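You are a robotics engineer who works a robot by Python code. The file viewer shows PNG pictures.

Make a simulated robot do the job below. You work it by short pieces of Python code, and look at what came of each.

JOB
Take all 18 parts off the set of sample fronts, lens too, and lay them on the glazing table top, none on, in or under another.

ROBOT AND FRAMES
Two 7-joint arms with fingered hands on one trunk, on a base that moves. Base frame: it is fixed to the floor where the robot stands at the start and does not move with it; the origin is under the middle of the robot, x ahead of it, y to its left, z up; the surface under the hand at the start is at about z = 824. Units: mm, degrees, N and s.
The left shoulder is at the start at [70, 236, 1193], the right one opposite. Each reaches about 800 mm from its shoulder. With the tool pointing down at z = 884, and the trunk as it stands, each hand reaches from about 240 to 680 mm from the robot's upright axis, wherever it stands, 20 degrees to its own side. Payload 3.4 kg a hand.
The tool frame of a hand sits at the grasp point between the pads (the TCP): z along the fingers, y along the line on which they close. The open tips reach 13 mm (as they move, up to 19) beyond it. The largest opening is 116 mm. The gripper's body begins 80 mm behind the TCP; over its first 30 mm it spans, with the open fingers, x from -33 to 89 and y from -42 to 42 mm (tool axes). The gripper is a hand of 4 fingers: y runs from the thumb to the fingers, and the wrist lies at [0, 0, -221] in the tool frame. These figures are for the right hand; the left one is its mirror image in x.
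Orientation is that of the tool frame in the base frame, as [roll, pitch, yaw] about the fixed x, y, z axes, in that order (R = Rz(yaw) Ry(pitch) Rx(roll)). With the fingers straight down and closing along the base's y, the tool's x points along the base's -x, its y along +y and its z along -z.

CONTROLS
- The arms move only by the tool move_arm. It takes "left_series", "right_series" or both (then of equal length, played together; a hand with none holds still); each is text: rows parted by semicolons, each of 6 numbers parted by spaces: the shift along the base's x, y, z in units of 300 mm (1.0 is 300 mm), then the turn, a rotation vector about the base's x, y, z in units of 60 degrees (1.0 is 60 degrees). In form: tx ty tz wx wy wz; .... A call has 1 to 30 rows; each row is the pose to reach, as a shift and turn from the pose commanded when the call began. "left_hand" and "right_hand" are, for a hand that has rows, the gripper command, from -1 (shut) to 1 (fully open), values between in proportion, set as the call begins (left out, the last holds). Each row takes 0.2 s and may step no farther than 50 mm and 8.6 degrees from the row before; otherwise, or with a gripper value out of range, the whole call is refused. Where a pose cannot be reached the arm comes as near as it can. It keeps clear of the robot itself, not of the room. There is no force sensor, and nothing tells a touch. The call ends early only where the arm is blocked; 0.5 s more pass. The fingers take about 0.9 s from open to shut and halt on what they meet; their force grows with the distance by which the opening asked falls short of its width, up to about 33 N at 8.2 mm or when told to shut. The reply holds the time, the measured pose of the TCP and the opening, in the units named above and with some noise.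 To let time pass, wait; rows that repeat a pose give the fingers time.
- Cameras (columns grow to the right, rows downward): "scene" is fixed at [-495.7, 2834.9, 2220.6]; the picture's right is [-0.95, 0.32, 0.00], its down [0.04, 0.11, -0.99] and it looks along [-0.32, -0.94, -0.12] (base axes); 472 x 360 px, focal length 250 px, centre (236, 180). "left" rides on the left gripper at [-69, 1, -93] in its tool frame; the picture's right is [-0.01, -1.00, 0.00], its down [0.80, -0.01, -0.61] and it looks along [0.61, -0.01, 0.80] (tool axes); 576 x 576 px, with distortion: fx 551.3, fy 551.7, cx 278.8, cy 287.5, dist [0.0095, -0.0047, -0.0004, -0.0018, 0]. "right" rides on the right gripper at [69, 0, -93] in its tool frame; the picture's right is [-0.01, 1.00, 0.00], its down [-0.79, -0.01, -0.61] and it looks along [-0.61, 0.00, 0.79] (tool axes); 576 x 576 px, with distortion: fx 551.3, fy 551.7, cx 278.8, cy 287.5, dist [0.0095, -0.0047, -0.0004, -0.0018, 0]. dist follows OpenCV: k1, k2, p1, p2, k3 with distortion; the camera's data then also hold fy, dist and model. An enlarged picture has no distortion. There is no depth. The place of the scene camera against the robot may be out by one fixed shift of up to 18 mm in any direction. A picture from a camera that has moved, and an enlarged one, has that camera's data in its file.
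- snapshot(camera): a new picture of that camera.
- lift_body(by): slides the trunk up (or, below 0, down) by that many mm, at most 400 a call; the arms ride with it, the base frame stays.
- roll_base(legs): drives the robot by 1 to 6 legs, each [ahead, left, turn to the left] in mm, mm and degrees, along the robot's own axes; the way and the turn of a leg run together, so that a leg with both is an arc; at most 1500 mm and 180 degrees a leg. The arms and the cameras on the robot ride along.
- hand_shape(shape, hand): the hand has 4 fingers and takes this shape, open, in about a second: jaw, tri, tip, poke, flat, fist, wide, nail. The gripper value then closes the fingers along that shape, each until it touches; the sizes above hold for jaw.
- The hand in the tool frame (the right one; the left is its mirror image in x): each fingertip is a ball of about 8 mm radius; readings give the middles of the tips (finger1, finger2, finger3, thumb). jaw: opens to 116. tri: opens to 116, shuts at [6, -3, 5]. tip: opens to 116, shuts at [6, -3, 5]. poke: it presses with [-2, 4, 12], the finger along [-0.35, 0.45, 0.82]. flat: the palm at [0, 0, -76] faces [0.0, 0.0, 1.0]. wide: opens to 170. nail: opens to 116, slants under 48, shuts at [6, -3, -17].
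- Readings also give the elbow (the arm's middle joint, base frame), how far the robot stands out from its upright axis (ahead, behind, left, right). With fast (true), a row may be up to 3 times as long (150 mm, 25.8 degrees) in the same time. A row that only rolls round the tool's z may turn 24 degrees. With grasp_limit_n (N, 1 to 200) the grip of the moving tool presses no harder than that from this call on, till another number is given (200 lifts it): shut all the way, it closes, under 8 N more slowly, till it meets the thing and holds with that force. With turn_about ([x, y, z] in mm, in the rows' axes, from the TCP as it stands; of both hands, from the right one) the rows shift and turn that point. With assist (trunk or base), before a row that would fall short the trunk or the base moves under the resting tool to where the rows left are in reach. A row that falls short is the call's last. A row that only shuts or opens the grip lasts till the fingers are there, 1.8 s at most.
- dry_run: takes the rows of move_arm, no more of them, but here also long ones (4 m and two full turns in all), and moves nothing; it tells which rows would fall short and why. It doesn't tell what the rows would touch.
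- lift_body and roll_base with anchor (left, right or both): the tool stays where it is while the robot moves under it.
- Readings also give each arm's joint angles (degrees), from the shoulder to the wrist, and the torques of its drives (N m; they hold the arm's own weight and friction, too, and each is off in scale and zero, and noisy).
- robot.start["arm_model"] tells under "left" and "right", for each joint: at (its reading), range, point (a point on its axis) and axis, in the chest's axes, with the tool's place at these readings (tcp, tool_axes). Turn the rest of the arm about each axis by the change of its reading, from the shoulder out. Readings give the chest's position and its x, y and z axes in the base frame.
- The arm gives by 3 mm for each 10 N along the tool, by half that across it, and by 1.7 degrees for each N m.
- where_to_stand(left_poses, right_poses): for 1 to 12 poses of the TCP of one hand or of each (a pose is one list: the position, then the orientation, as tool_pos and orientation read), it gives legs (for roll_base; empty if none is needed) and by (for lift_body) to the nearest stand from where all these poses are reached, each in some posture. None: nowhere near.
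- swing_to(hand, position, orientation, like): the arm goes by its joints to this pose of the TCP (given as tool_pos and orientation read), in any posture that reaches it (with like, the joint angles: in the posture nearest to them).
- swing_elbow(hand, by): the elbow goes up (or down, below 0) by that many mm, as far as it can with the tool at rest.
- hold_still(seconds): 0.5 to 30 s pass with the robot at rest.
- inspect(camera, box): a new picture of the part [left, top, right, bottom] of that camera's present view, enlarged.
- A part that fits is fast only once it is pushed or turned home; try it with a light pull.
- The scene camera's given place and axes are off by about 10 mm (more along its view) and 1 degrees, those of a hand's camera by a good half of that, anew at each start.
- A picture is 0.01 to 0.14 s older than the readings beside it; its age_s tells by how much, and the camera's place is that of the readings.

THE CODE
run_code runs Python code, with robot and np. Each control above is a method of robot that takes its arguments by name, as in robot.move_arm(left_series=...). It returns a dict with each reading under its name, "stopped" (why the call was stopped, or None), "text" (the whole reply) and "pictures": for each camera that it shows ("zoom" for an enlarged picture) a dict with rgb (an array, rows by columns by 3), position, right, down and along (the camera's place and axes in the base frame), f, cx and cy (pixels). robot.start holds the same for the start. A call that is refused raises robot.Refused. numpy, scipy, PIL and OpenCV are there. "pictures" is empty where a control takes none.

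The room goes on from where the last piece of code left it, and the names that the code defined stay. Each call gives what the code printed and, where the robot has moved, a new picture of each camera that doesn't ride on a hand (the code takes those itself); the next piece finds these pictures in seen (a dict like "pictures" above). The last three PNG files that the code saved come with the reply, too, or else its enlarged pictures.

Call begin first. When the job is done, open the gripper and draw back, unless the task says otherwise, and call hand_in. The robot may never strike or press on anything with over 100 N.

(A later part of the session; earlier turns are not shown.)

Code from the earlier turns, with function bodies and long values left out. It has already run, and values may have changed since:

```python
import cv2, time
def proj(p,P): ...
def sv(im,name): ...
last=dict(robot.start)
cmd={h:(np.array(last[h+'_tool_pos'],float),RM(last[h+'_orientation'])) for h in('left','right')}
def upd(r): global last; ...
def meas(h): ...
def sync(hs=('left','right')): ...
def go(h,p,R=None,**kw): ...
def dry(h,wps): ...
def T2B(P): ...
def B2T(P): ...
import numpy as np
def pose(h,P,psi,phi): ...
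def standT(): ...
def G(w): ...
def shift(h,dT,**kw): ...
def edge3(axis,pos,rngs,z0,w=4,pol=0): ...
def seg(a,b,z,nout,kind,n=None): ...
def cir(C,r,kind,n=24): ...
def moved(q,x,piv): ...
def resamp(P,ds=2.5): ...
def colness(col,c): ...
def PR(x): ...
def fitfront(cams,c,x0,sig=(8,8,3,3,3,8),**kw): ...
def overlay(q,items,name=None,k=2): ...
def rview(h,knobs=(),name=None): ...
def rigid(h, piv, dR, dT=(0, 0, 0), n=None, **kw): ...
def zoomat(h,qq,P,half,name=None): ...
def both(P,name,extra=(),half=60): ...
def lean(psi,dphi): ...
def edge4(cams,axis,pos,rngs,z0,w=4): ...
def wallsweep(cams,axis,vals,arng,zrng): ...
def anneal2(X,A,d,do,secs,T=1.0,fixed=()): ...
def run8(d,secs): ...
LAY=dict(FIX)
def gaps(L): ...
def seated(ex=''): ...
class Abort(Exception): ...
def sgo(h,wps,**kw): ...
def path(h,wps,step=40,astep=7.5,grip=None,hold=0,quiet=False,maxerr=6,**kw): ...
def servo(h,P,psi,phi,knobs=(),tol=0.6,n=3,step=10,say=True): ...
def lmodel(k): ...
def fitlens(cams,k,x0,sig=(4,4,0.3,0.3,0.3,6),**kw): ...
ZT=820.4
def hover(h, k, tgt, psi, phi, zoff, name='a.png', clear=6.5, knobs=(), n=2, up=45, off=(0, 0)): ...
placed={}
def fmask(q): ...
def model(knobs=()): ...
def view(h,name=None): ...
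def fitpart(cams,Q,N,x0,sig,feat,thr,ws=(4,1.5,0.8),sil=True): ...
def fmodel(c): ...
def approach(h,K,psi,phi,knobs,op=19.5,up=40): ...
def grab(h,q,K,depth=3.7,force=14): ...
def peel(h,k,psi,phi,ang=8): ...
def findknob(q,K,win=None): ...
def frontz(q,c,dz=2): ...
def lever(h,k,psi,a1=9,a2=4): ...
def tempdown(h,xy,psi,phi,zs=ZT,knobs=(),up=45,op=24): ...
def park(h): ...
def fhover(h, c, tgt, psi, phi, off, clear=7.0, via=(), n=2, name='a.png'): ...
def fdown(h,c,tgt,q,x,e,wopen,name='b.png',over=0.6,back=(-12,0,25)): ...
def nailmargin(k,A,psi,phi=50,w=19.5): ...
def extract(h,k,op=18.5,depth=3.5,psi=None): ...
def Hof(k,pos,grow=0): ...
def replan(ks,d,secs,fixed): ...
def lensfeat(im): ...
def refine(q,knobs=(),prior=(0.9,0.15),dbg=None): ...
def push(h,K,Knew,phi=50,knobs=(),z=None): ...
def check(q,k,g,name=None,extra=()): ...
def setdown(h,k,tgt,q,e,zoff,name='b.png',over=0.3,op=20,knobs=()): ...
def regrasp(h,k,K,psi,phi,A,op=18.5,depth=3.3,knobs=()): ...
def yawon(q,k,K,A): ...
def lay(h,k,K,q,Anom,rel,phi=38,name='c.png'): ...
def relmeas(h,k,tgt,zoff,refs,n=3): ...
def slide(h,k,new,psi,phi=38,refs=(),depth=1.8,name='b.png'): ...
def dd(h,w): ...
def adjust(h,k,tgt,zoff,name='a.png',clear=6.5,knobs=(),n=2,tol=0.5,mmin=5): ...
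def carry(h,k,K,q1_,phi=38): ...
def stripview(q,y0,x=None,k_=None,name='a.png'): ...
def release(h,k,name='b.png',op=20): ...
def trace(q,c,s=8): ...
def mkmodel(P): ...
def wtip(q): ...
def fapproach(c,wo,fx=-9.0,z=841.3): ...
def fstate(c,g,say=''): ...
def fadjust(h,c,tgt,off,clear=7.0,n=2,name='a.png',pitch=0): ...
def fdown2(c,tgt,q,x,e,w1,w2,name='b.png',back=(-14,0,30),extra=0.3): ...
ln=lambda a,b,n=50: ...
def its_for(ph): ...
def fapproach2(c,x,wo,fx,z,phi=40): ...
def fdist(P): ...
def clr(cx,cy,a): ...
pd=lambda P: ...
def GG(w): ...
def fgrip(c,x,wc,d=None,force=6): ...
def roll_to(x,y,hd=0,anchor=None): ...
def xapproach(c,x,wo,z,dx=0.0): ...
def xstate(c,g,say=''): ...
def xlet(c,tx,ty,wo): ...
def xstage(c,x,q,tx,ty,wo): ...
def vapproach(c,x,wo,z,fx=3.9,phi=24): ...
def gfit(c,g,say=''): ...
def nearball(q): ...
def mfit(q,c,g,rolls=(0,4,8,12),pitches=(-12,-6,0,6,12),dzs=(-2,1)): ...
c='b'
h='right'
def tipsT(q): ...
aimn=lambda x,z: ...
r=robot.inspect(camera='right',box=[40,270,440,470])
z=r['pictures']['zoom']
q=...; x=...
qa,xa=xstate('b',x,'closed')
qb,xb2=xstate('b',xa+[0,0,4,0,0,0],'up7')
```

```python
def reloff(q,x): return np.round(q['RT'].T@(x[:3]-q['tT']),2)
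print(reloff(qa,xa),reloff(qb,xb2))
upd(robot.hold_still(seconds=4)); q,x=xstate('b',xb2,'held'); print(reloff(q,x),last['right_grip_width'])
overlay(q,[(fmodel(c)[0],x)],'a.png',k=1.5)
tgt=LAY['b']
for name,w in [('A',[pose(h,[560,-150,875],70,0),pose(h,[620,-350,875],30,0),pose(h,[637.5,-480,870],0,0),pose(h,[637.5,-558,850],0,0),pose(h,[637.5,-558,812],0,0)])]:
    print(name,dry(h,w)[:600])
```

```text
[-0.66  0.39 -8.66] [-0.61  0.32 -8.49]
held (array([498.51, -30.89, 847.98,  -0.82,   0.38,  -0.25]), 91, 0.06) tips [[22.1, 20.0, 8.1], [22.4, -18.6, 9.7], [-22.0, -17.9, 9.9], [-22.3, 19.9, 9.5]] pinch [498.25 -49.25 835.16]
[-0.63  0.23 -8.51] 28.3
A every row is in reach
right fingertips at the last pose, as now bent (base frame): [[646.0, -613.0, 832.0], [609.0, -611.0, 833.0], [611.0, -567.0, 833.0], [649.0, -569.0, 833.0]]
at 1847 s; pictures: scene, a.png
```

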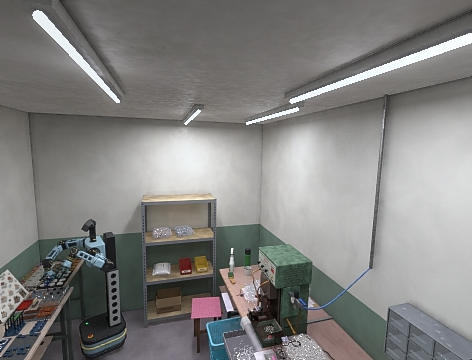

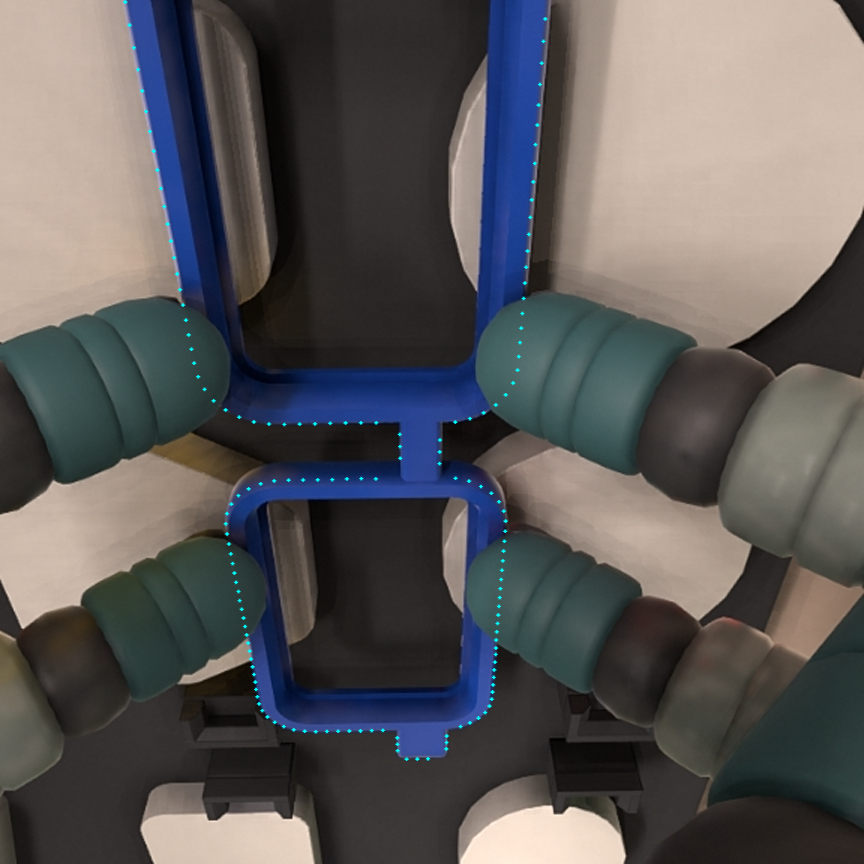

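```python
LAY['b']=(656.5,-560.2,-90); tgt=LAY['b']
off0=reloff(q,x)
def nstate(say=''):
    q=rview(h); Rw=q['RT']; yaw=np.degrees(np.arctan2(Rw[1,0],Rw[0,0]))-90
    g=np.r_[q['tT']+Rw@off0,-0.7,0.2,yaw]; f=fitfront([q],'b',g,sig=(2,2,3,1.5,2,2)); print(say,f,'rel',reloff(q,f[0]),'fit',q['fit'][:2],'w',last['right_grip_width'],'elbow',B2T(np.array(last['right_elbow']))); return q,f[0]
shift(h,[0,0,30],step=8); q,x=nstate('up')
sgo(h,[pose(h,[600,-130,865],80,0),pose(h,[645,-300,865],45,0)],step=25,astep=4,quiet=True); q,x=nstate('mid')
if np.linalg.norm(reloff(q,x)-off0)<1.2:
    sgo(h,[pose(h,[640,-470,862],0,0)],step=25,astep=4,quiet=True); q,x=nstate('near')
overlay(q,[(fmodel(c)[0],x)],'a.png',k=1.5)
```

```text
up (array([497.21, -30.5 , 876.66,  -0.5 ,   0.47,  -0.35]), 91, 0.06) rel [-0.35  0.25 -8.81] fit (0, 0) w 28.3 elbow [ 448.26 -331.6  1131.  ]
mid (array([ 659.93, -287.78,  876.74,   -0.82,    0.17,  -45.38]), 91, 0.06) rel [-0.35  0.28 -8.65] fit (61, 0.34385502235315435) w 28.0 elbow [ 398.94 -442.35 1138.6 ]
near (array([ 658.8 , -472.07,  873.35,    0.13,    0.01,  -90.26]), 90, 0.08) rel [-0.4   0.23 -8.38] fit (26, 0.0995481918772815) w 28.3 elbow [ 353.82 -489.53 1139.8 ]
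at 1857 s; pictures: scene, a.png
```

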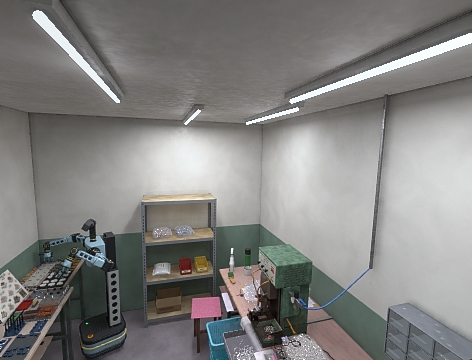

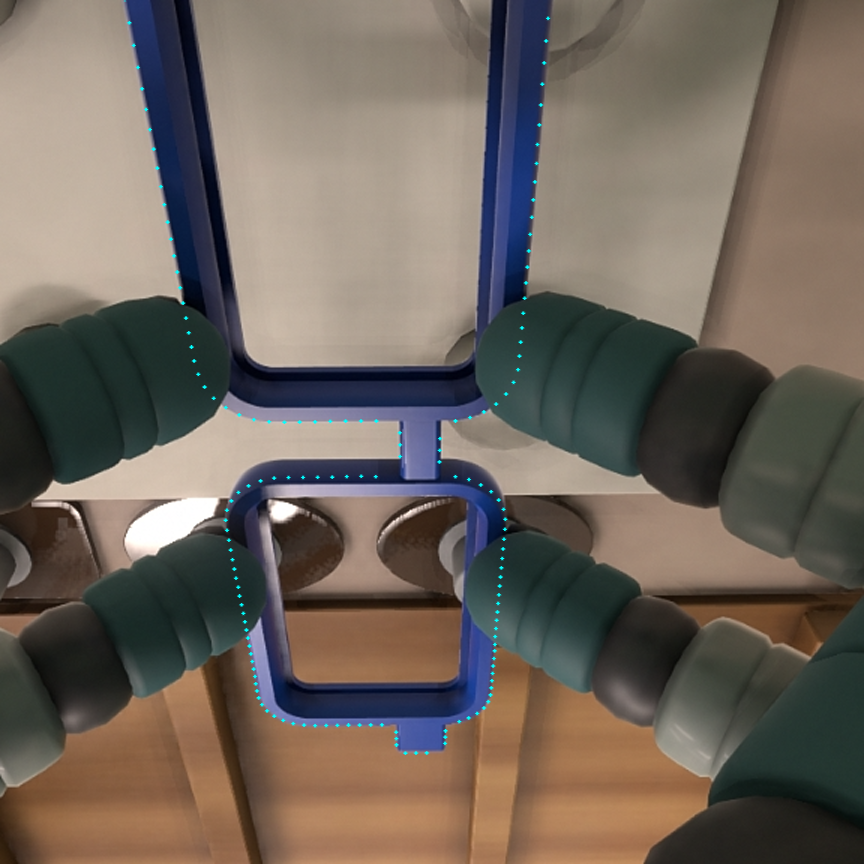

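```python
e=np.array([tgt[0]-x[0],tgt[1]-x[1],0]); print(e)
sgo(h,[(cmd[h][0]+T2B(e+[0,0,-12]),cmd[h][1])],step=15,quiet=True,hold=1); q,x=nstate('over')
e=np.array([tgt[0]-x[0],tgt[1]-x[1],ZT+4.2+16-x[2]]); print(e)
assert np.linalg.norm(e[:2])<5
shift(h,e,step=6,hold=1); q,x=nstate('hover')
im=overlay(q,[(fmodel(c)[0],np.r_[x[:2],ZT+4.2,0,0,x[5]]),(fmodel('g')[0],np.r_[placed['g'][:2],ZT+4.2,0,0,placed['g'][2]])],k=1.5)
for uv in (proj(q,np.array([[xx,-533.4,824.7] for xx in np.arange(607.6,743,3)]))+0.5)*1.5-0.5:
    if np.all(np.isfinite(uv)): cv2.circle(im,(int(uv[0]),int(uv[1])),1,(255,0,0),-1)
sv(im,'a.png')
```

```text
[ -2.3  -88.13   0.  ]
over (array([ 655.85, -561.54,  860.28,    0.33,    0.08,  -90.19]), 90, 0.07) rel [-0.26  0.27 -8.49] fit (8, 0.08418471740398166) w 28.2 elbow [ 366.33 -476.73 1131.2 ]
[  0.65   1.34 -19.68]
hover (array([ 657.7 , -559.95,  842.15,    0.26,    0.04,  -90.24]), 90, 0.07) rel [-0.3   0.23 -8.43] fit (0, 0) w 28.2 elbow [ 372.4  -471.84 1125.9 ]
at 1861 s; pictures: scene, a.png
```

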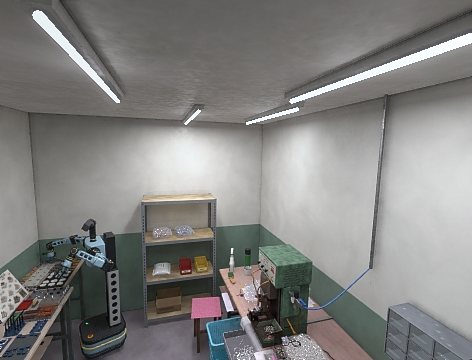

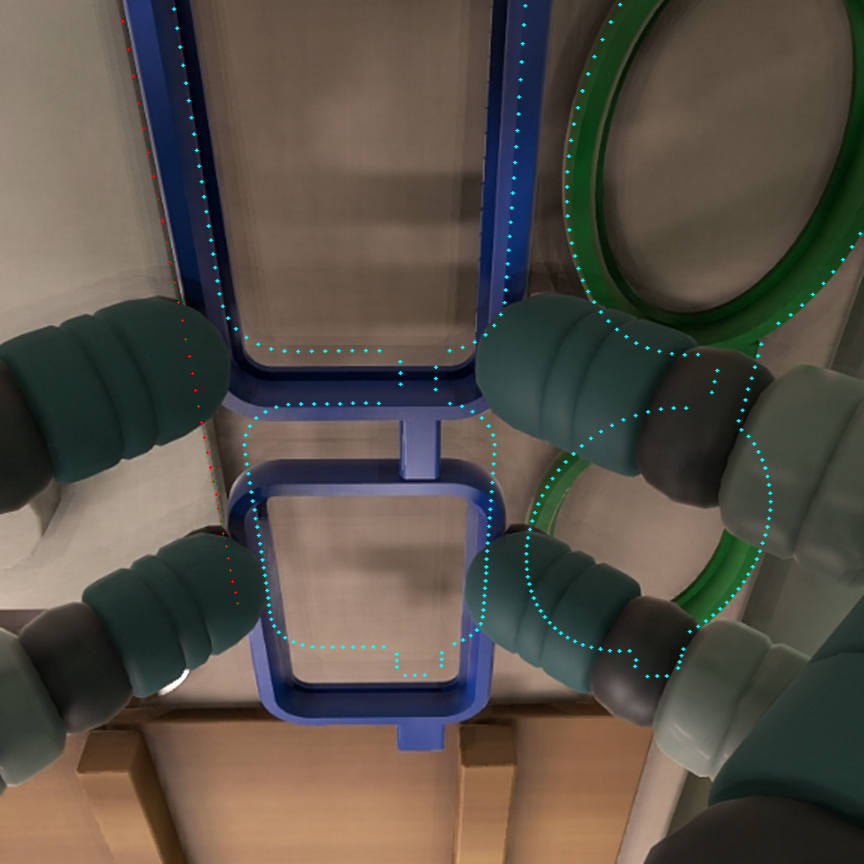

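```python
gx=np.r_[placed['g'][:2],ZT+4.2,0,0,placed['g'][2]]
def gfit(q): return fitfront([q],'g',gx,sig=(2,2,2,0.2,0.2,0.3))
shift(h,[-0.7,-0.6,-12],step=3,hold=1); q,x=nstate('low'); print('green',gfit(q))
for i in range(3):
    shift(h,[0,0,-1.5],step=1.5,hold=1); q,x=nstate('s%d'%i); g=gfit(q); print('   green',g,'blue-green',x[:3]-g[0][:3])
overlay(q,[(fmodel(c)[0],x),(fmodel('g')[0],g[0])],'a.png',k=1.5)
```

```text
low (array([ 654.63, -559.61,  830.58,    0.26,   -0.11,  -90.19]), 91, 0.07) rel [-0.47  0.2  -8.28] fit (0, 0) w 28.2 elbow [ 370.64 -472.72 1121.5 ]
green (array([ 656.31, -607.05,  824.6 ,    0.  ,    0.  ,  -89.88]), 0, 9)
s0 (array([ 655.28, -560.11,  826.54,    0.12,    0.19,  -90.16]), 90, 0.08) rel [-0.5   0.27 -8.28] fit (0, 0) w 28.3 elbow [ 373.22 -472.2  1120.9 ]
   green (array([ 656.31, -607.05,  824.6 ,    0.  ,    0.  ,  -89.88]), 0, 9) blue-green [-1.03 46.95  1.94]
s1 (array([ 654.96, -558.91,  825.97,    0.03,    0.06,  -90.17]), 90, 0.08) rel [-0.5   0.27 -8.29] fit (0, 0) w 28.3 elbow [ 373.47 -473.29 1117.9 ]
   green (array([ 656.31, -607.05,  824.6 ,    0.  ,    0.  ,  -89.88]), 0, 9) blue-green [-1.35 48.15  1.37]
s2 (array([ 655.6 , -560.43,  824.81,    0.04,    0.15,  -90.24]), 89, 0.08) rel [-0.5   0.29 -8.26] fit (0, 0) w 28.3 elbow [ 374.47 -468.93 1118.6 ]
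   green (array([ 656.31, -607.05,  824.6 ,    0.  ,    0.  ,  -89.88]), 0, 9) blue-green [-0.71 46.62  0.21]
at 1866 s; pictures: scene, a.png
```

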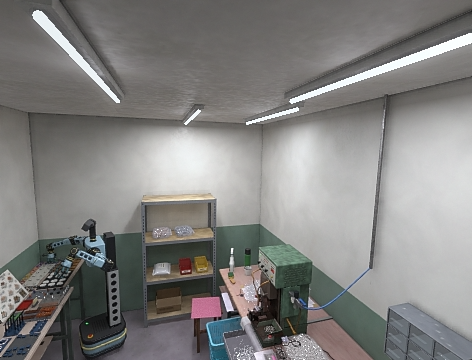

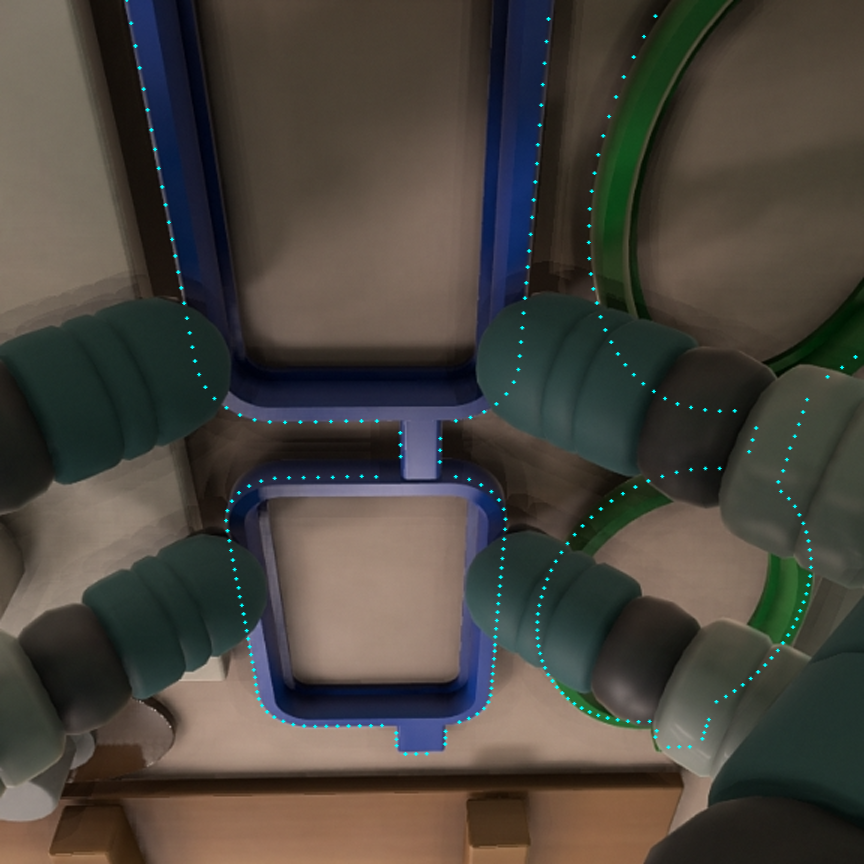

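```python
def bgshift(qa,qb,box):
    a=np.asarray(qa['rgb']).astype(np.float32).mean(2)[box[1]:box[3],box[0]:box[2]]; b=np.asarray(qb['rgb']).astype(np.float32).mean(2)[box[1]:box[3],box[0]:box[2]]
    W=np.eye(2,3,dtype=np.float32)
    try: cv2.findTransformECC(a,b,W,cv2.MOTION_TRANSLATION,(3,50,1e-5),None,3); return np.round(W[:,2],2)
    except Exception as e: return str(e)[:30]
q0=q
shift(h,[0,0,-1.2],step=1.2,hold=1); q,x=nstate('s3'); print('bg px (about 2.3 px per mm)',bgshift(q0,q,(20,505,460,572)), 'cmd-meas',cmd[h][0]-meas(h)[0], last['right_fingertips'])
overlay(q,[(fmodel(c)[0],x)],'a.png',k=1.5)
```

```text
s3 (array([ 654.83, -560.47,  824.81,   -0.56,    0.18,  -90.17]), 89, 0.08) rel [-0.51  0.39 -8.35] fit (0, 0) w 28.1 elbow [ 377.49 -467.19 1113.4 ]
bg px (about 2.3 px per mm) [-0.01  1.83] cmd-meas [0.38 1.51 1.02] [[19.4, 21.5, -17.5], [-19.2, 22.6, -18.2], [-18.8, -21.4, -17.7], [19.6, -21.0, -17.4]]
at 1867 s; pictures: scene, a.png
```

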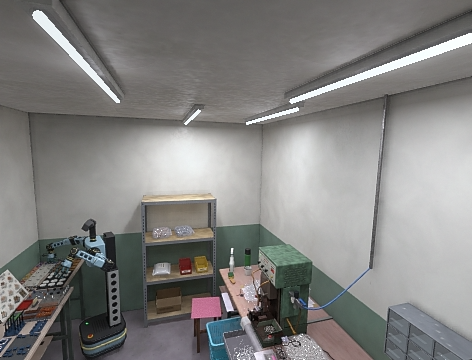

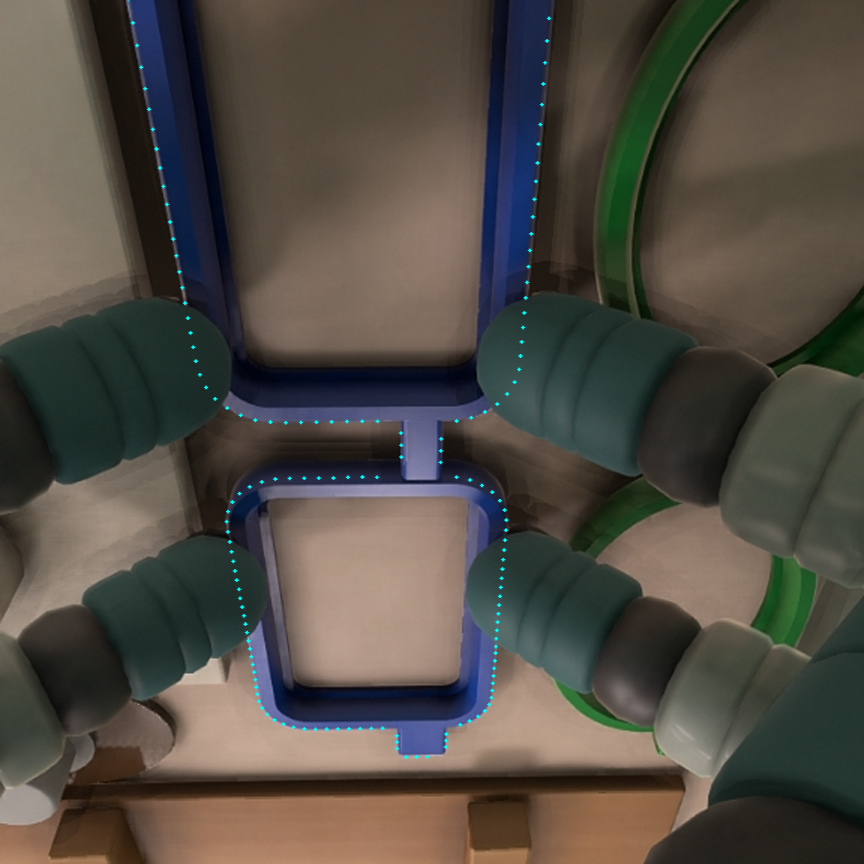

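```python
go(h,cmd[h][0],grip=G(34),hold=2,quiet=True); q1,x1=nstate('opened'); print(last['right_fingertips'])
shift(h,[0,0,5],step=1.7,hold=1); q2=rview(h); f=fitfront([q2],'b',x1,sig=(2,2,3,1.5,2,2)); print('up5',f,reloff(q2,f[0]))
sv(np.hstack([overlay(q1,[(fmodel(c)[0],x1)],k=1.5),overlay(q2,[(fmodel(c)[0],f[0])],k=1.5)]),'a.png')
```

```text
opened (array([ 655.9 , -560.02,  823.81,   -0.57,    0.27,  -90.6 ]), 102, 0.09) rel [-0.62  0.24 -8.41] fit (0, 0) w 31.7 elbow [ 375.09 -469.41 1116.5 ]
[[19.8, 23.9, -18.8], [-19.7, 24.3, -17.5], [-19.1, -24.6, -18.5], [19.6, -24.3, -18.3]]
up5 (array([ 655.13, -560.28,  824.25,   -0.48,    0.31,  -90.51]), 106, 0.09) [-0.58  0.1  -4.42]
at 1871 s; pictures: scene, a.png
```

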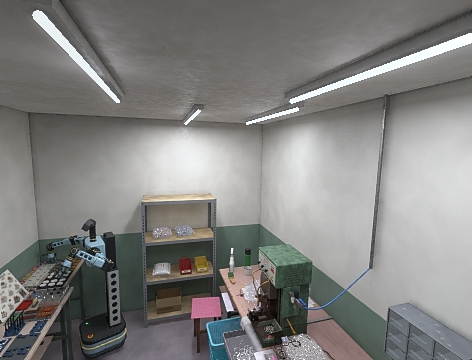

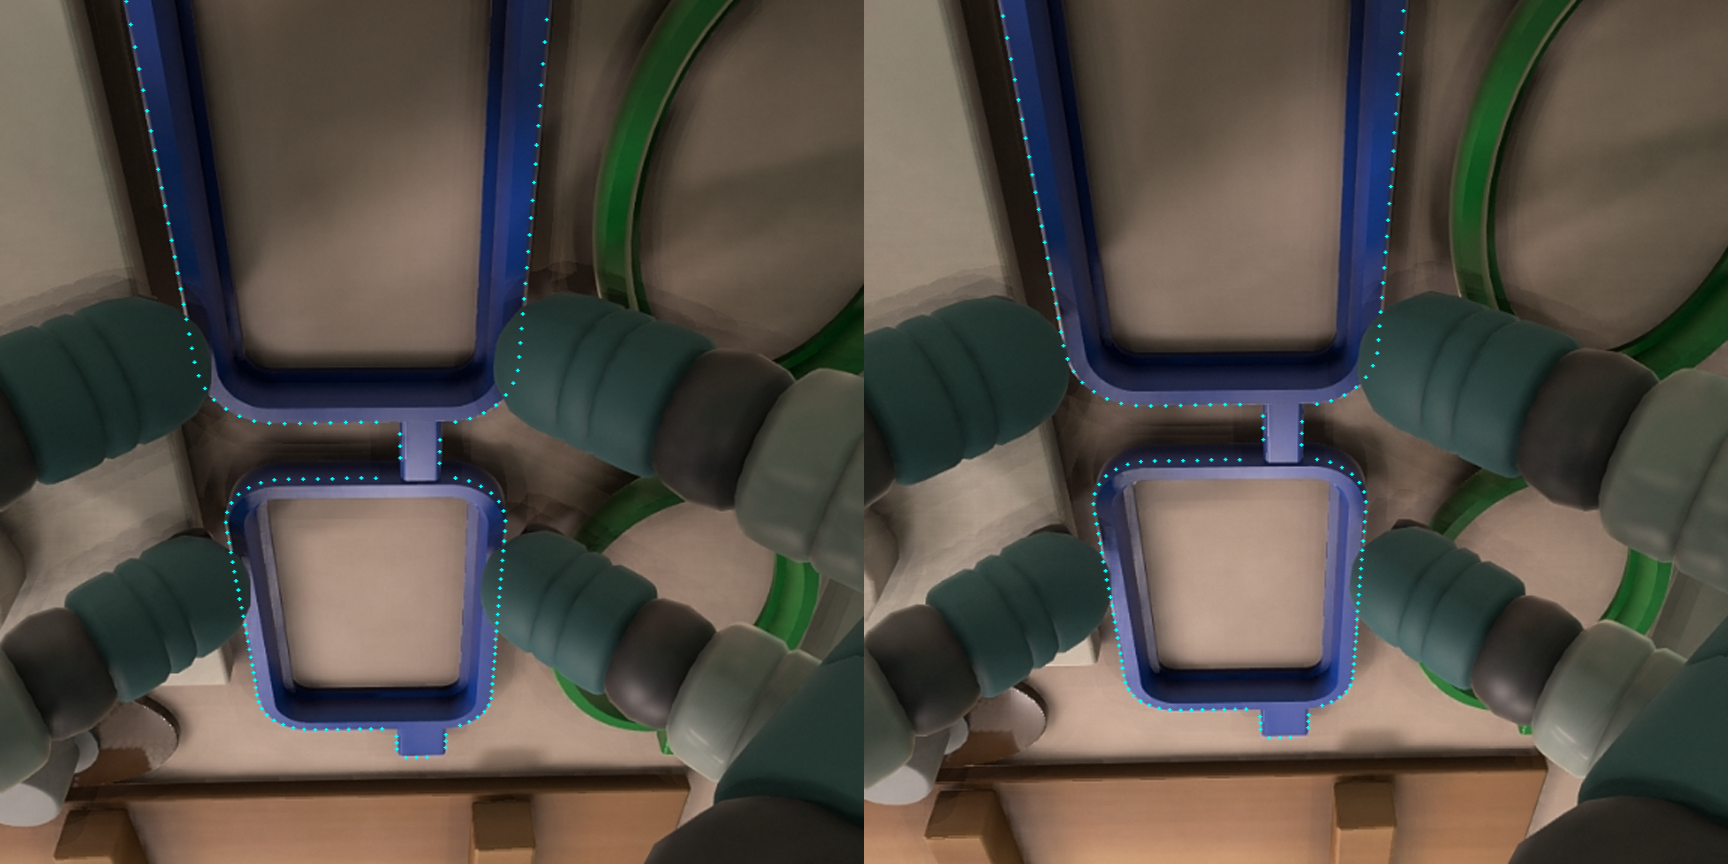

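```python
placed['b']=(f[0][0],f[0][1],f[0][5])
shift(h,[0,0,25],step=8); shift(h,[0,40,50],step=20)
print(dry(h,[pose(h,[660,-500,960],0,20),pose(h,[670,-510,990],0,37)]))
sgo(h,[pose(h,[660,-500,960],0,20),pose(h,[670,-510,990],0,37)],quiet=True,hold=1)
q=rview(h); print(q['pinch'],q['fit'][:2],B2T(np.array(last['right_elbow'])))
S1=q
sv(cv2.resize(np.asarray(q['rgb']).astype(np.uint8),None,fx=2,fy=2,interpolation=cv2.INTER_CUBIC),'a.png')
```

```text
every row is in reach
right fingertips at the last pose, as now bent (base frame): [[660.0, -567.0, 1029.0], [630.0, -567.0, 1006.0], [633.0, -517.0, 1006.0], [663.0, -519.0, 1029.0]]
[ 670.92 -511.37  989.64] (121, 0.1325987276616069) [ 247.08 -541.93 1169.1 ]
at 1876 s; pictures: scene, a.png
```

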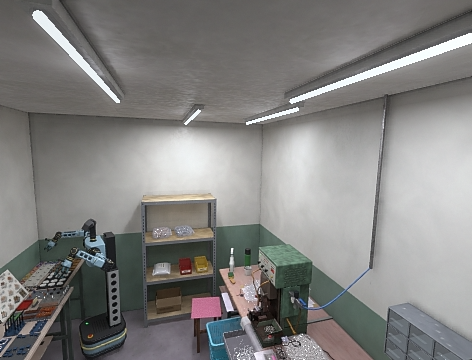

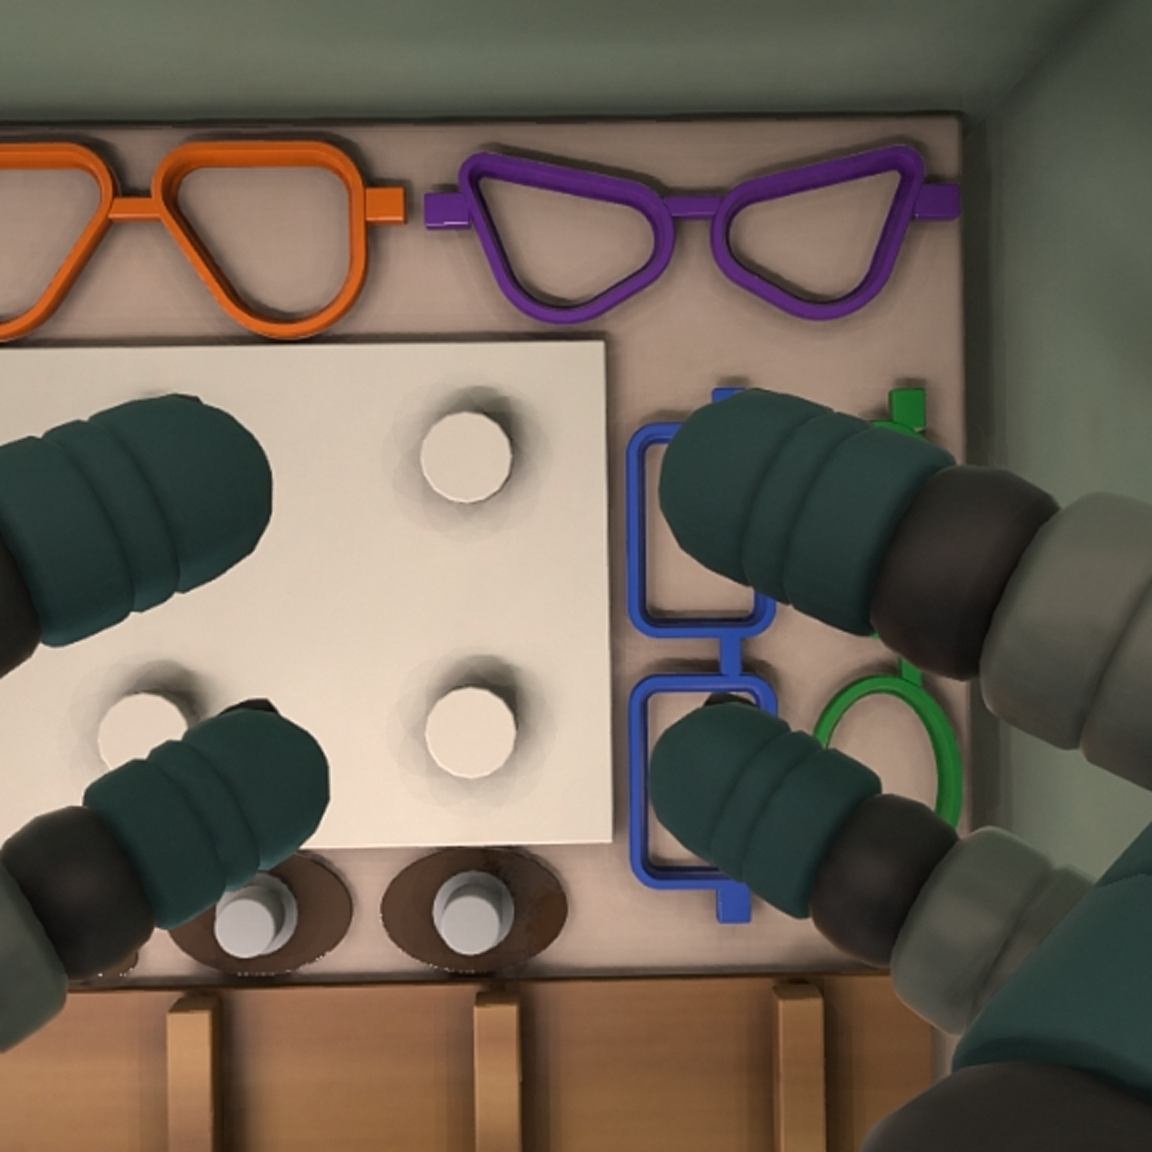

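```python
upd(robot.hand_shape(shape='jaw',hand='right')); sync(); go(h,cmd[h][0],grip=1,grasp_limit_n=200,hold=1,quiet=True)
SV=[]
for i,P in enumerate([[665,-515,990],[665,-340,990],[665,-170,990]]):
    sgo(h,[pose(h,P,0,37)],quiet=True,hold=1); q=rview(h); SV.append(q); print(q['pinch'],q['fit'][:2],B2T(np.array(last['right_elbow'])))
    sv(cv2.resize(np.asarray(q['rgb']).astype(np.uint8),None,fx=2,fy=2,interpolation=cv2.INTER_CUBIC),'s%d.png'%i)
```

```text
[ 666.09 -515.21  989.96] (173, 0.1665120255232321) [ 241.5 -546.9 1168.9]
[ 665.57 -339.17  991.73] (185, 0.1362454466829553) [ 300.49 -523.99 1158.8 ]
[ 665.97 -170.69  991.39] (229, 0.12463156202274932) [ 401.82 -441.81 1153.4 ]
at 1883 s; pictures: scene, s0.png, s1.png, s2.png
```

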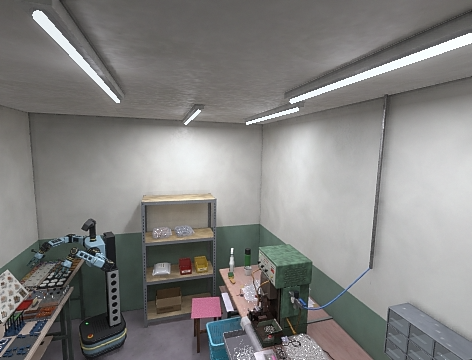

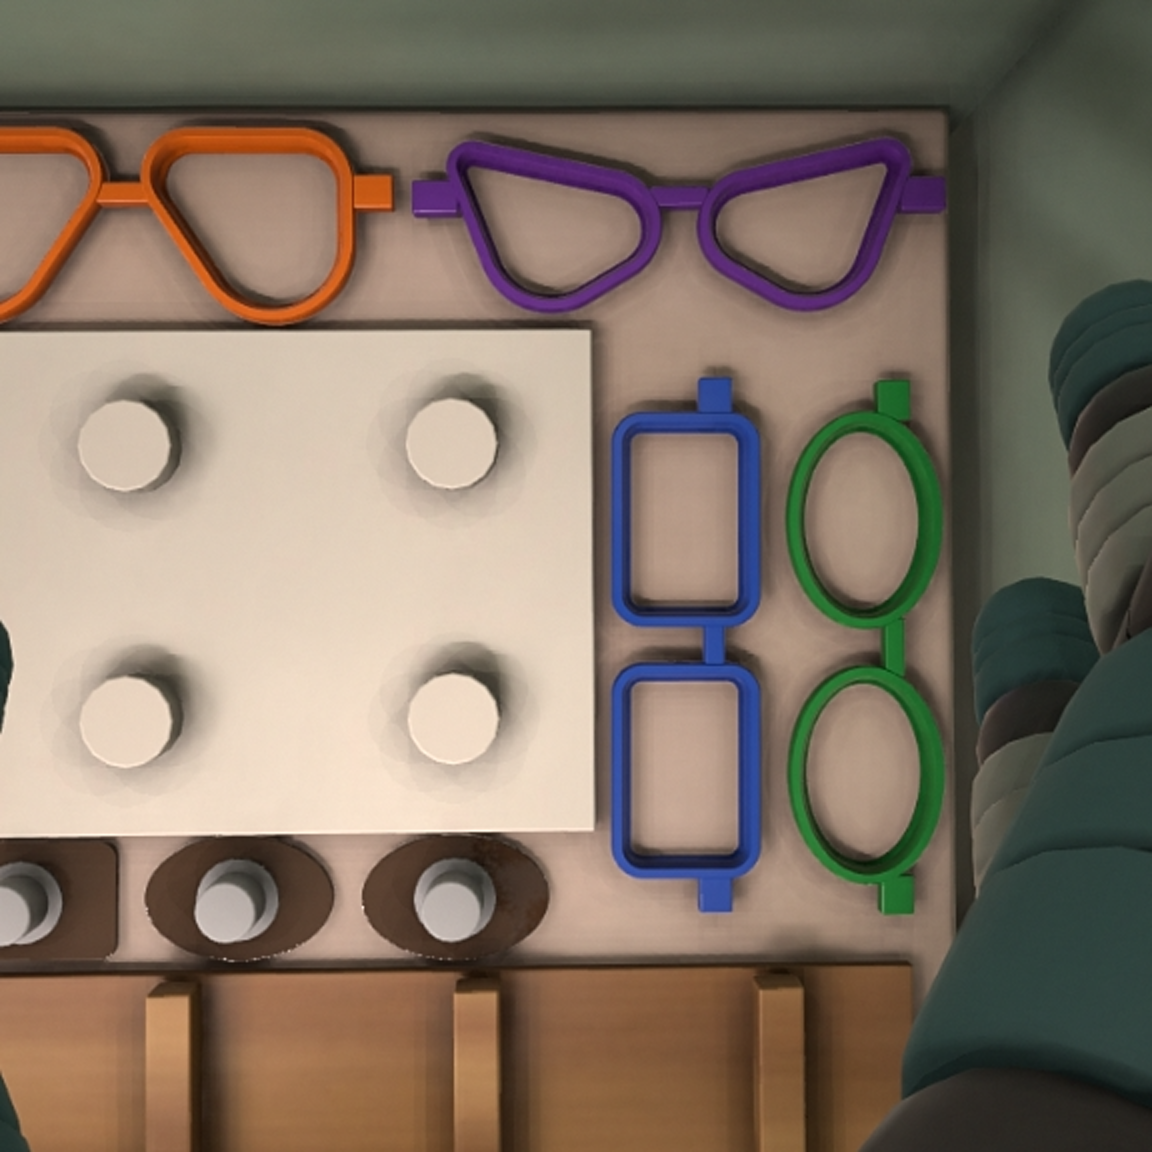

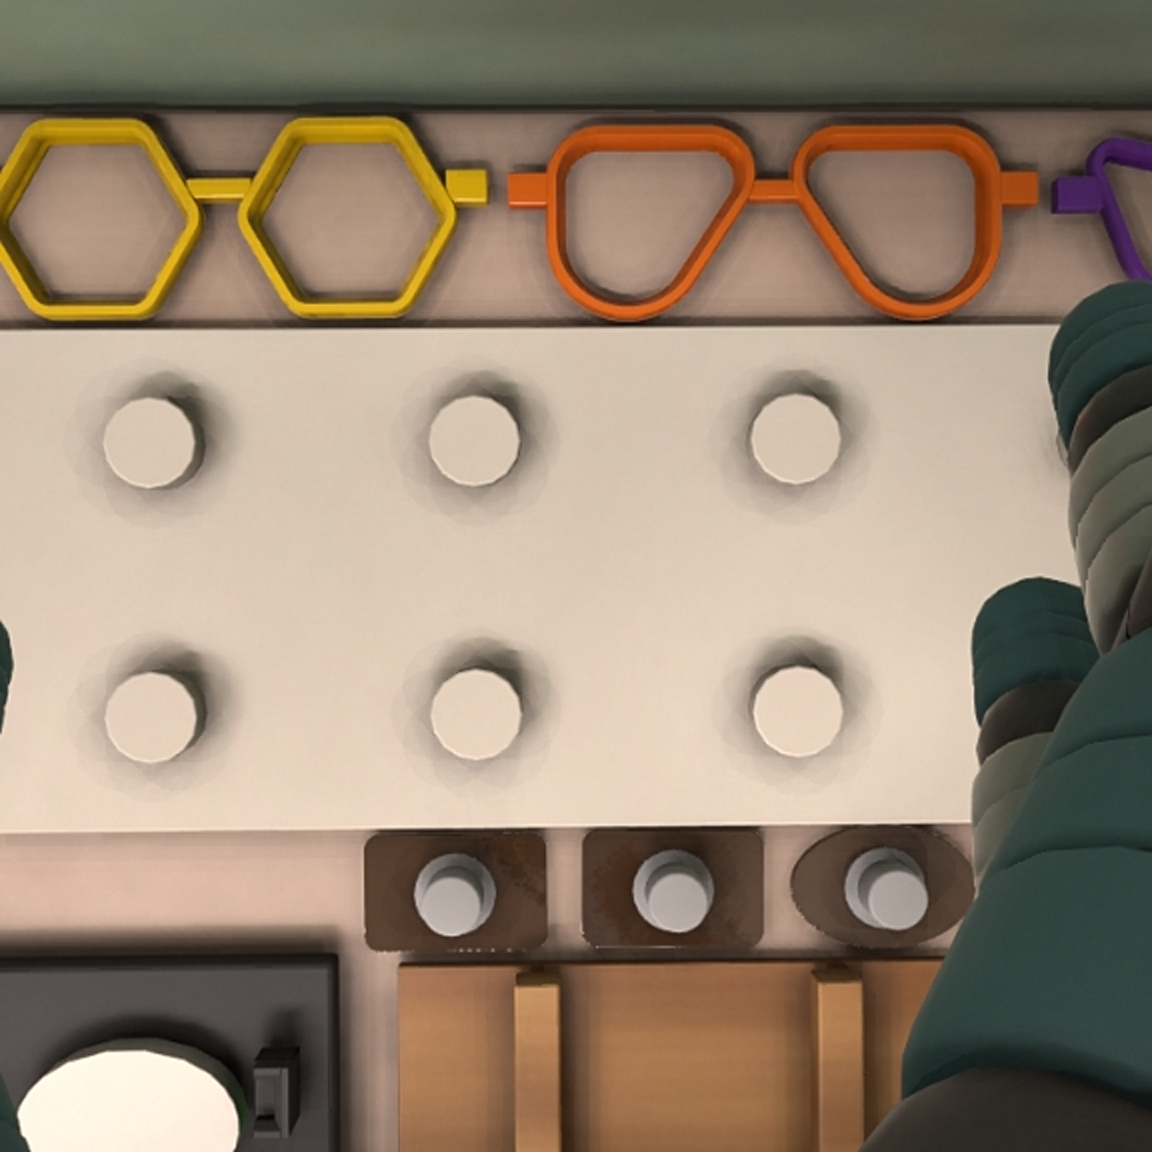

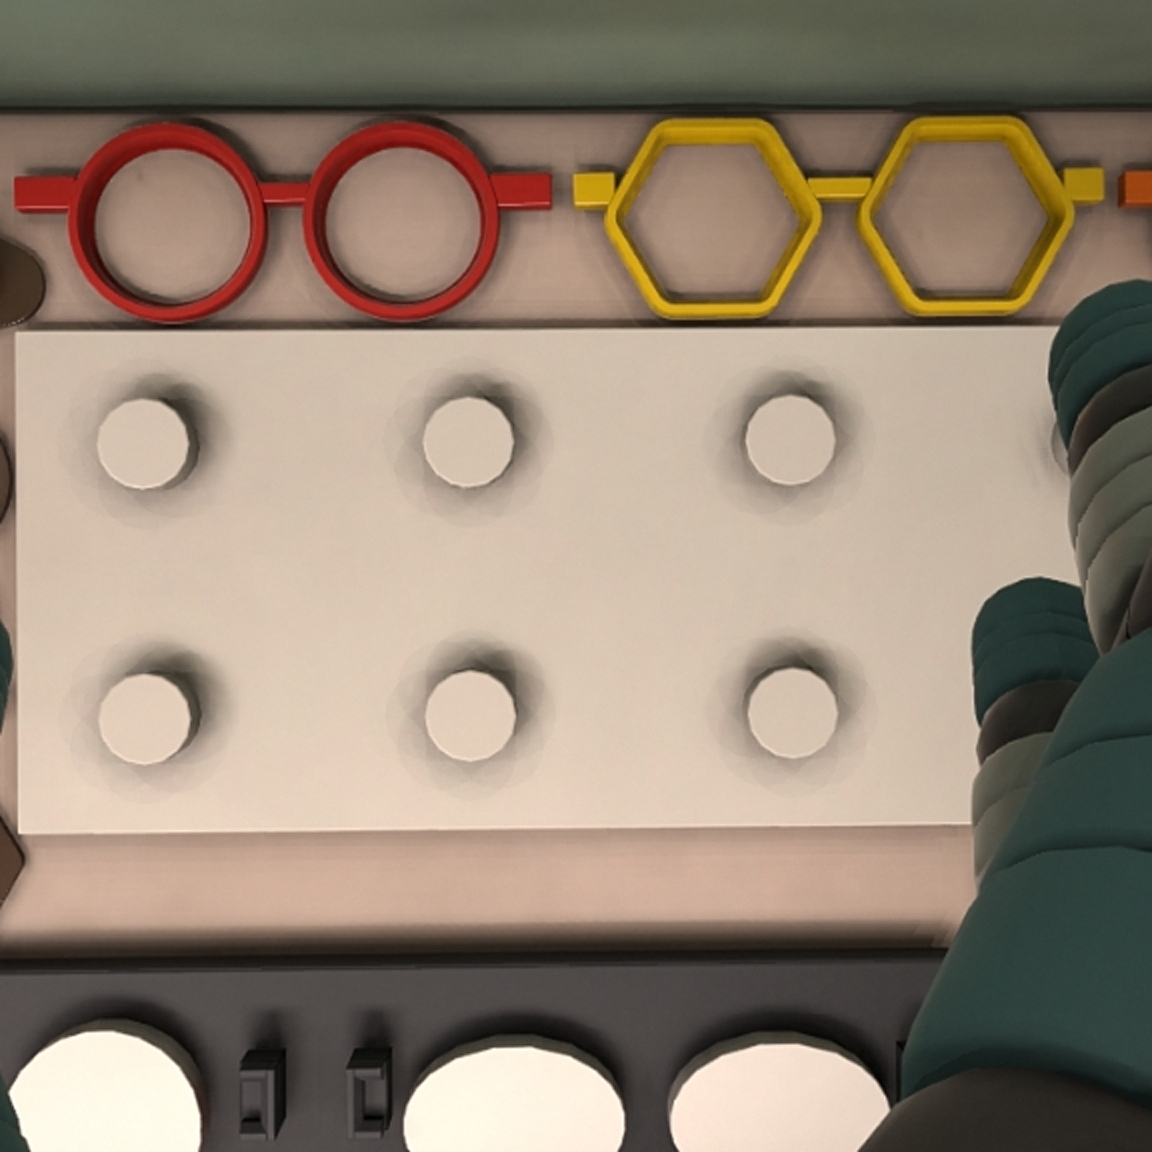

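```python
print(B2T(np.array(last['left_tool_pos'])),B2T(np.array(last['left_elbow'])))
for i,P in enumerate([[675,-15,990],[470,-40,990],[470,-210,990]]):
    sgo(h,[pose(h,P,0,37)],quiet=True,hold=1); q=rview(h); SV.append(q); print(q['pinch'],q['fit'][:2],B2T(np.array(last['right_elbow'])))
    sv(cv2.resize(np.asarray(q['rgb']).astype(np.uint8),None,fx=2,fy=2,interpolation=cv2.INTER_CUBIC),'s%d.png'%i)
```

```text
[ 242.65  426.04 1116.5 ] [-134.04  393.51 1143.8 ]
[674.92 -14.51 991.79] (183, 0.17001533125903492) [ 455.61 -302.82 1151.7 ]
[469.34 -39.76 989.42] (212, 0.061592833400210587) [ 454.49 -327.7  1174.  ]
Traceback (most recent call last):
  File "code238", line 3, in <module>
    sgo(h,[pose(h,P,0,37)],quiet=True,hold=1); q=rview(h); SV.append(q); print(q['pinch'],q['fit'][:2],B2T(np.array(last['right_elbow'])))
    ~~~^^^^^^^^^^^^^^^^^^^^^^^^^^^^^^^^^^^^^^
  File "code56", line 6, in sgo
    if not t.startswith('every row'): raise Abort('NOT MOVED: '+t.split('\n')[0])
                                      ^^^^^^^^^^^^^^^^^^^^^^^^^^^^^^^^^^^^^^^^^^^
Abort: NOT MOVED: right hand would fall short: row 1 (row 1: joint 4 at its end (1 is at the shoulder); short by 97.0 mm and 0.0 degrees; the last pose is in reach with the trunk moved by -150.0 mm; with assist the robot looks for a place from which the rows are in reach)
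at 1888 s; pictures: scene, s0.png, s1.png
```

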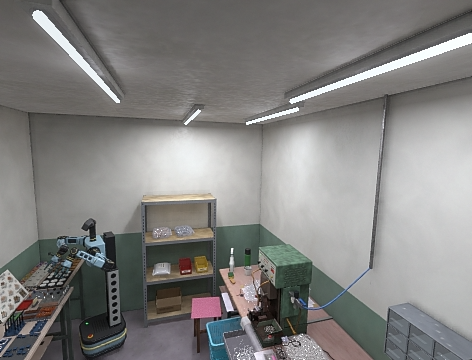

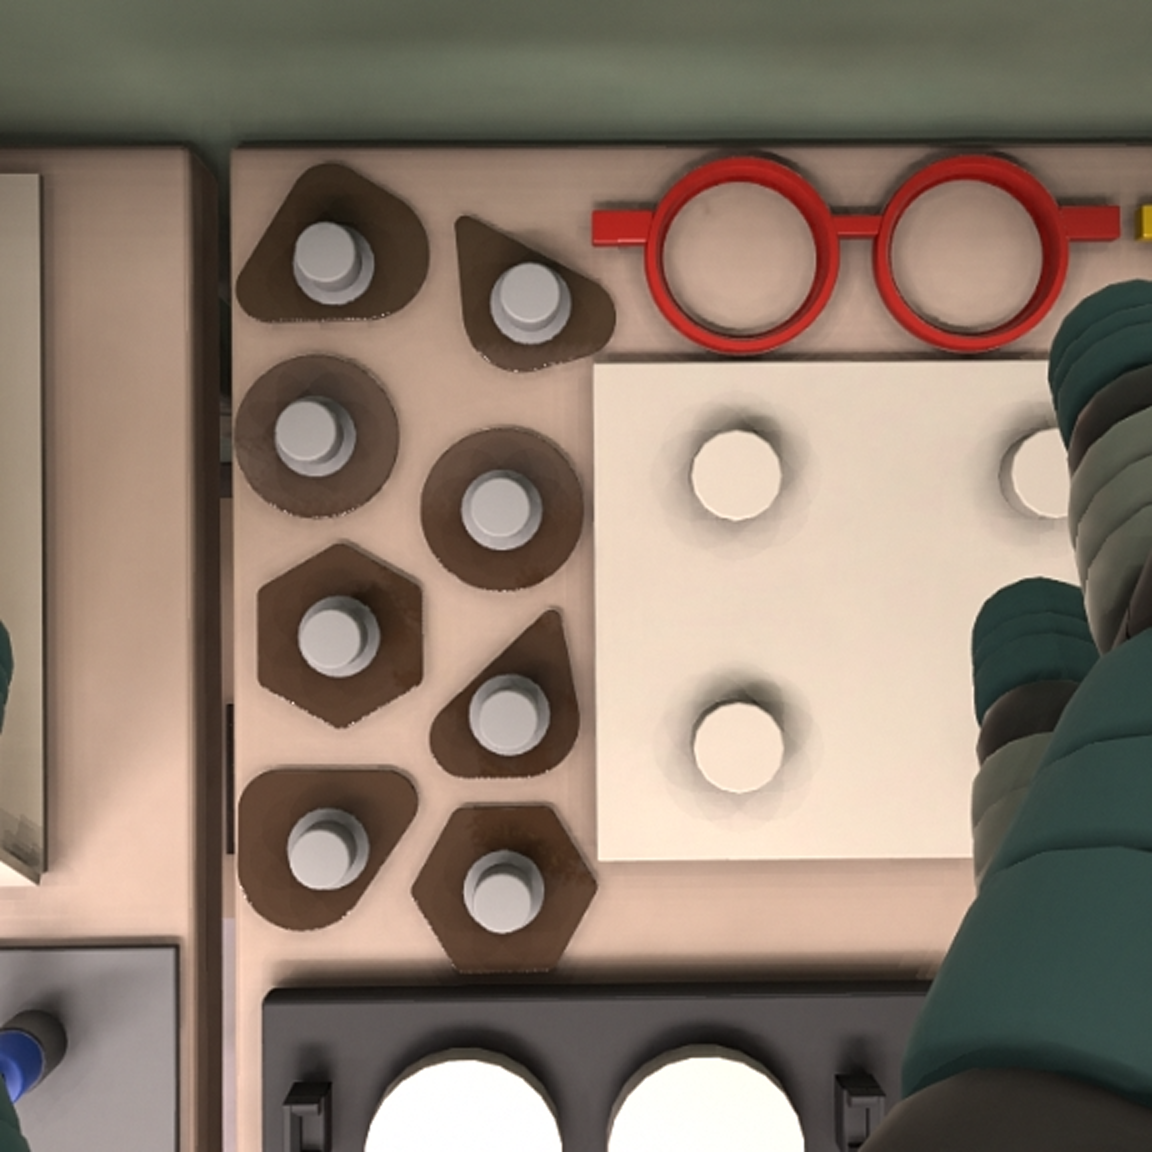

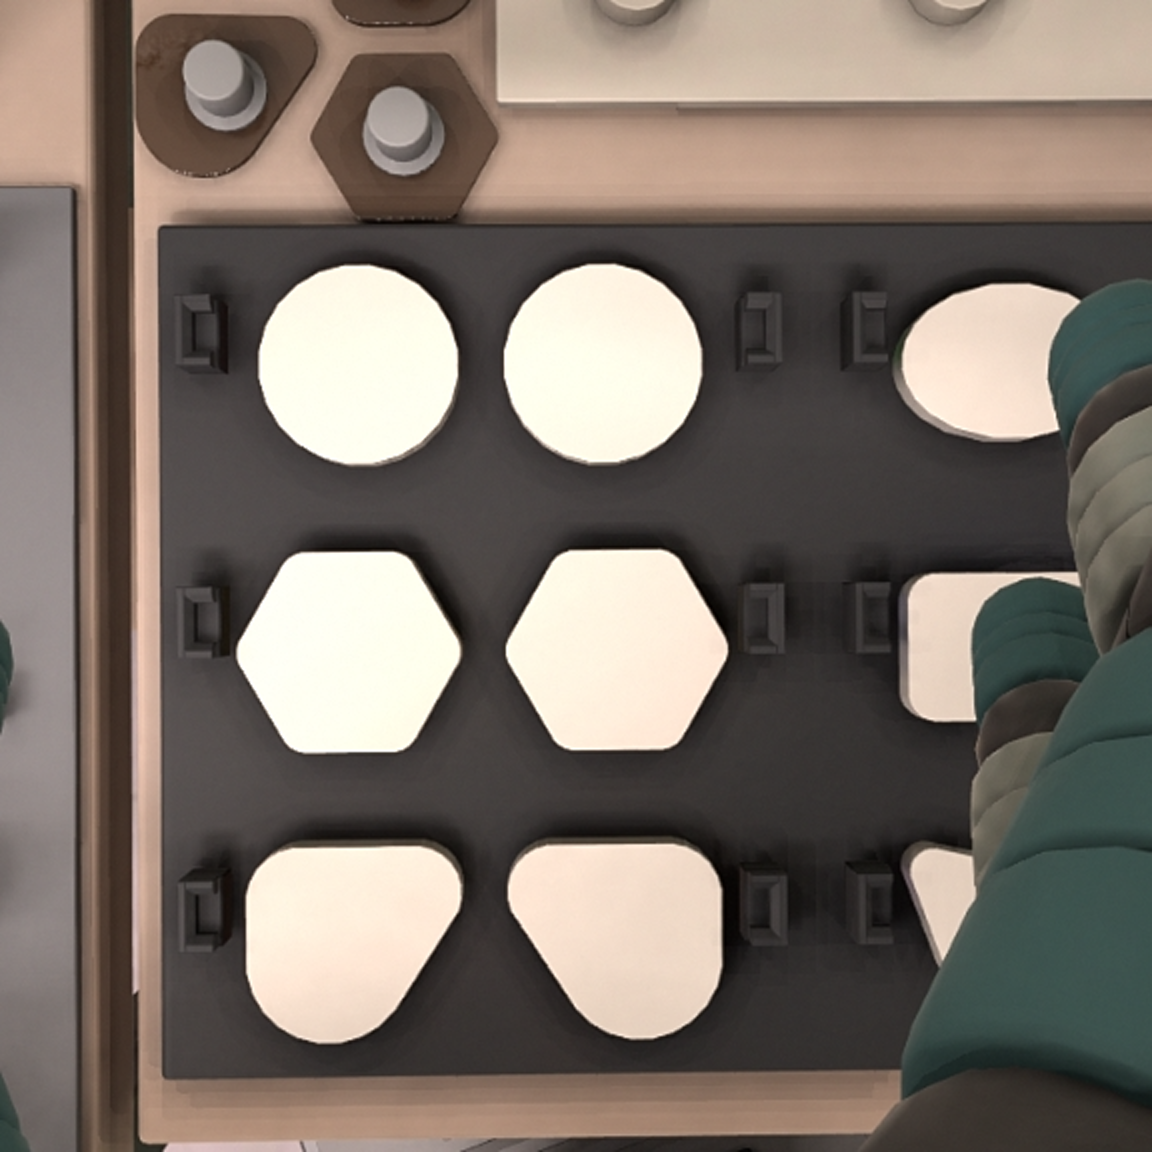

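```python
print(gaps({k:np.array(v) for k,v in placed.items()})); print(len(placed))
for P,ph in [([520,-200,985],15),([540,-200,985],10),([560,-200,985],5)]:
    t=dry(h,[pose(h,P,0,ph)])
    if t.startswith('every row'):
        sgo(h,[pose(h,P,0,ph)],quiet=True,hold=1); break
q=rview(h); SV.append(q); print(q['pinch'],q['fit'][:2],B2T(np.array(last['right_elbow'])))
sv(cv2.resize(np.asarray(q['rgb']).astype(np.uint8),None,fx=2,fy=2,interpolation=cv2.INTER_CUBIC),'s0.png')
print(last['stands out'],standT())
```

```text
[(0.3, 'gR', 'board'), (0.4, 'gL', 'board'), (0.7, 'bR', 'board'), (0.7, 'oL', 'edge'), (1.4, 'bL', 'board'), (1.5, 'rR', 'edge'), (1.6, 'o', 'board'), (1.7, 'p', 'edge'), (2.5, 'r', 'board'), (2.5, 'rL', 'board'), (2.9, 'yL', 'board'), (4.2, 'b', 'g'), (5.0, 'p', 'o'), (5.5, 'o', 'y'), (5.8, 'y', 'r'), (6.4, 'pL', 'oR'), (6.4, 'yR', 'rR'), (7.4, 'pL', 'r'), (7.5, 'gL', 'bR'), (7.5, 'yL', 'pR'), (8.1, 'pR', 'rL'), (8.3, 'gL', 'gR'), (8.3, 'yR', 'rL'), (8.4, 'oR', 'rR'), (8.5, 'oL', 'pR'), (8.5, 'pR', 'yR'), (8.9, 'yL', 'oL')]
18
[ 519.04 -201.63  984.37] (124, 0.2317156275228715) [ 364.05 -479.44 1173.7 ]
[490.0, 263.0, 570.0, 558.0] [ 35.6  -79.51  20.61]
at 1890 s; pictures: scene, s0.png
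```

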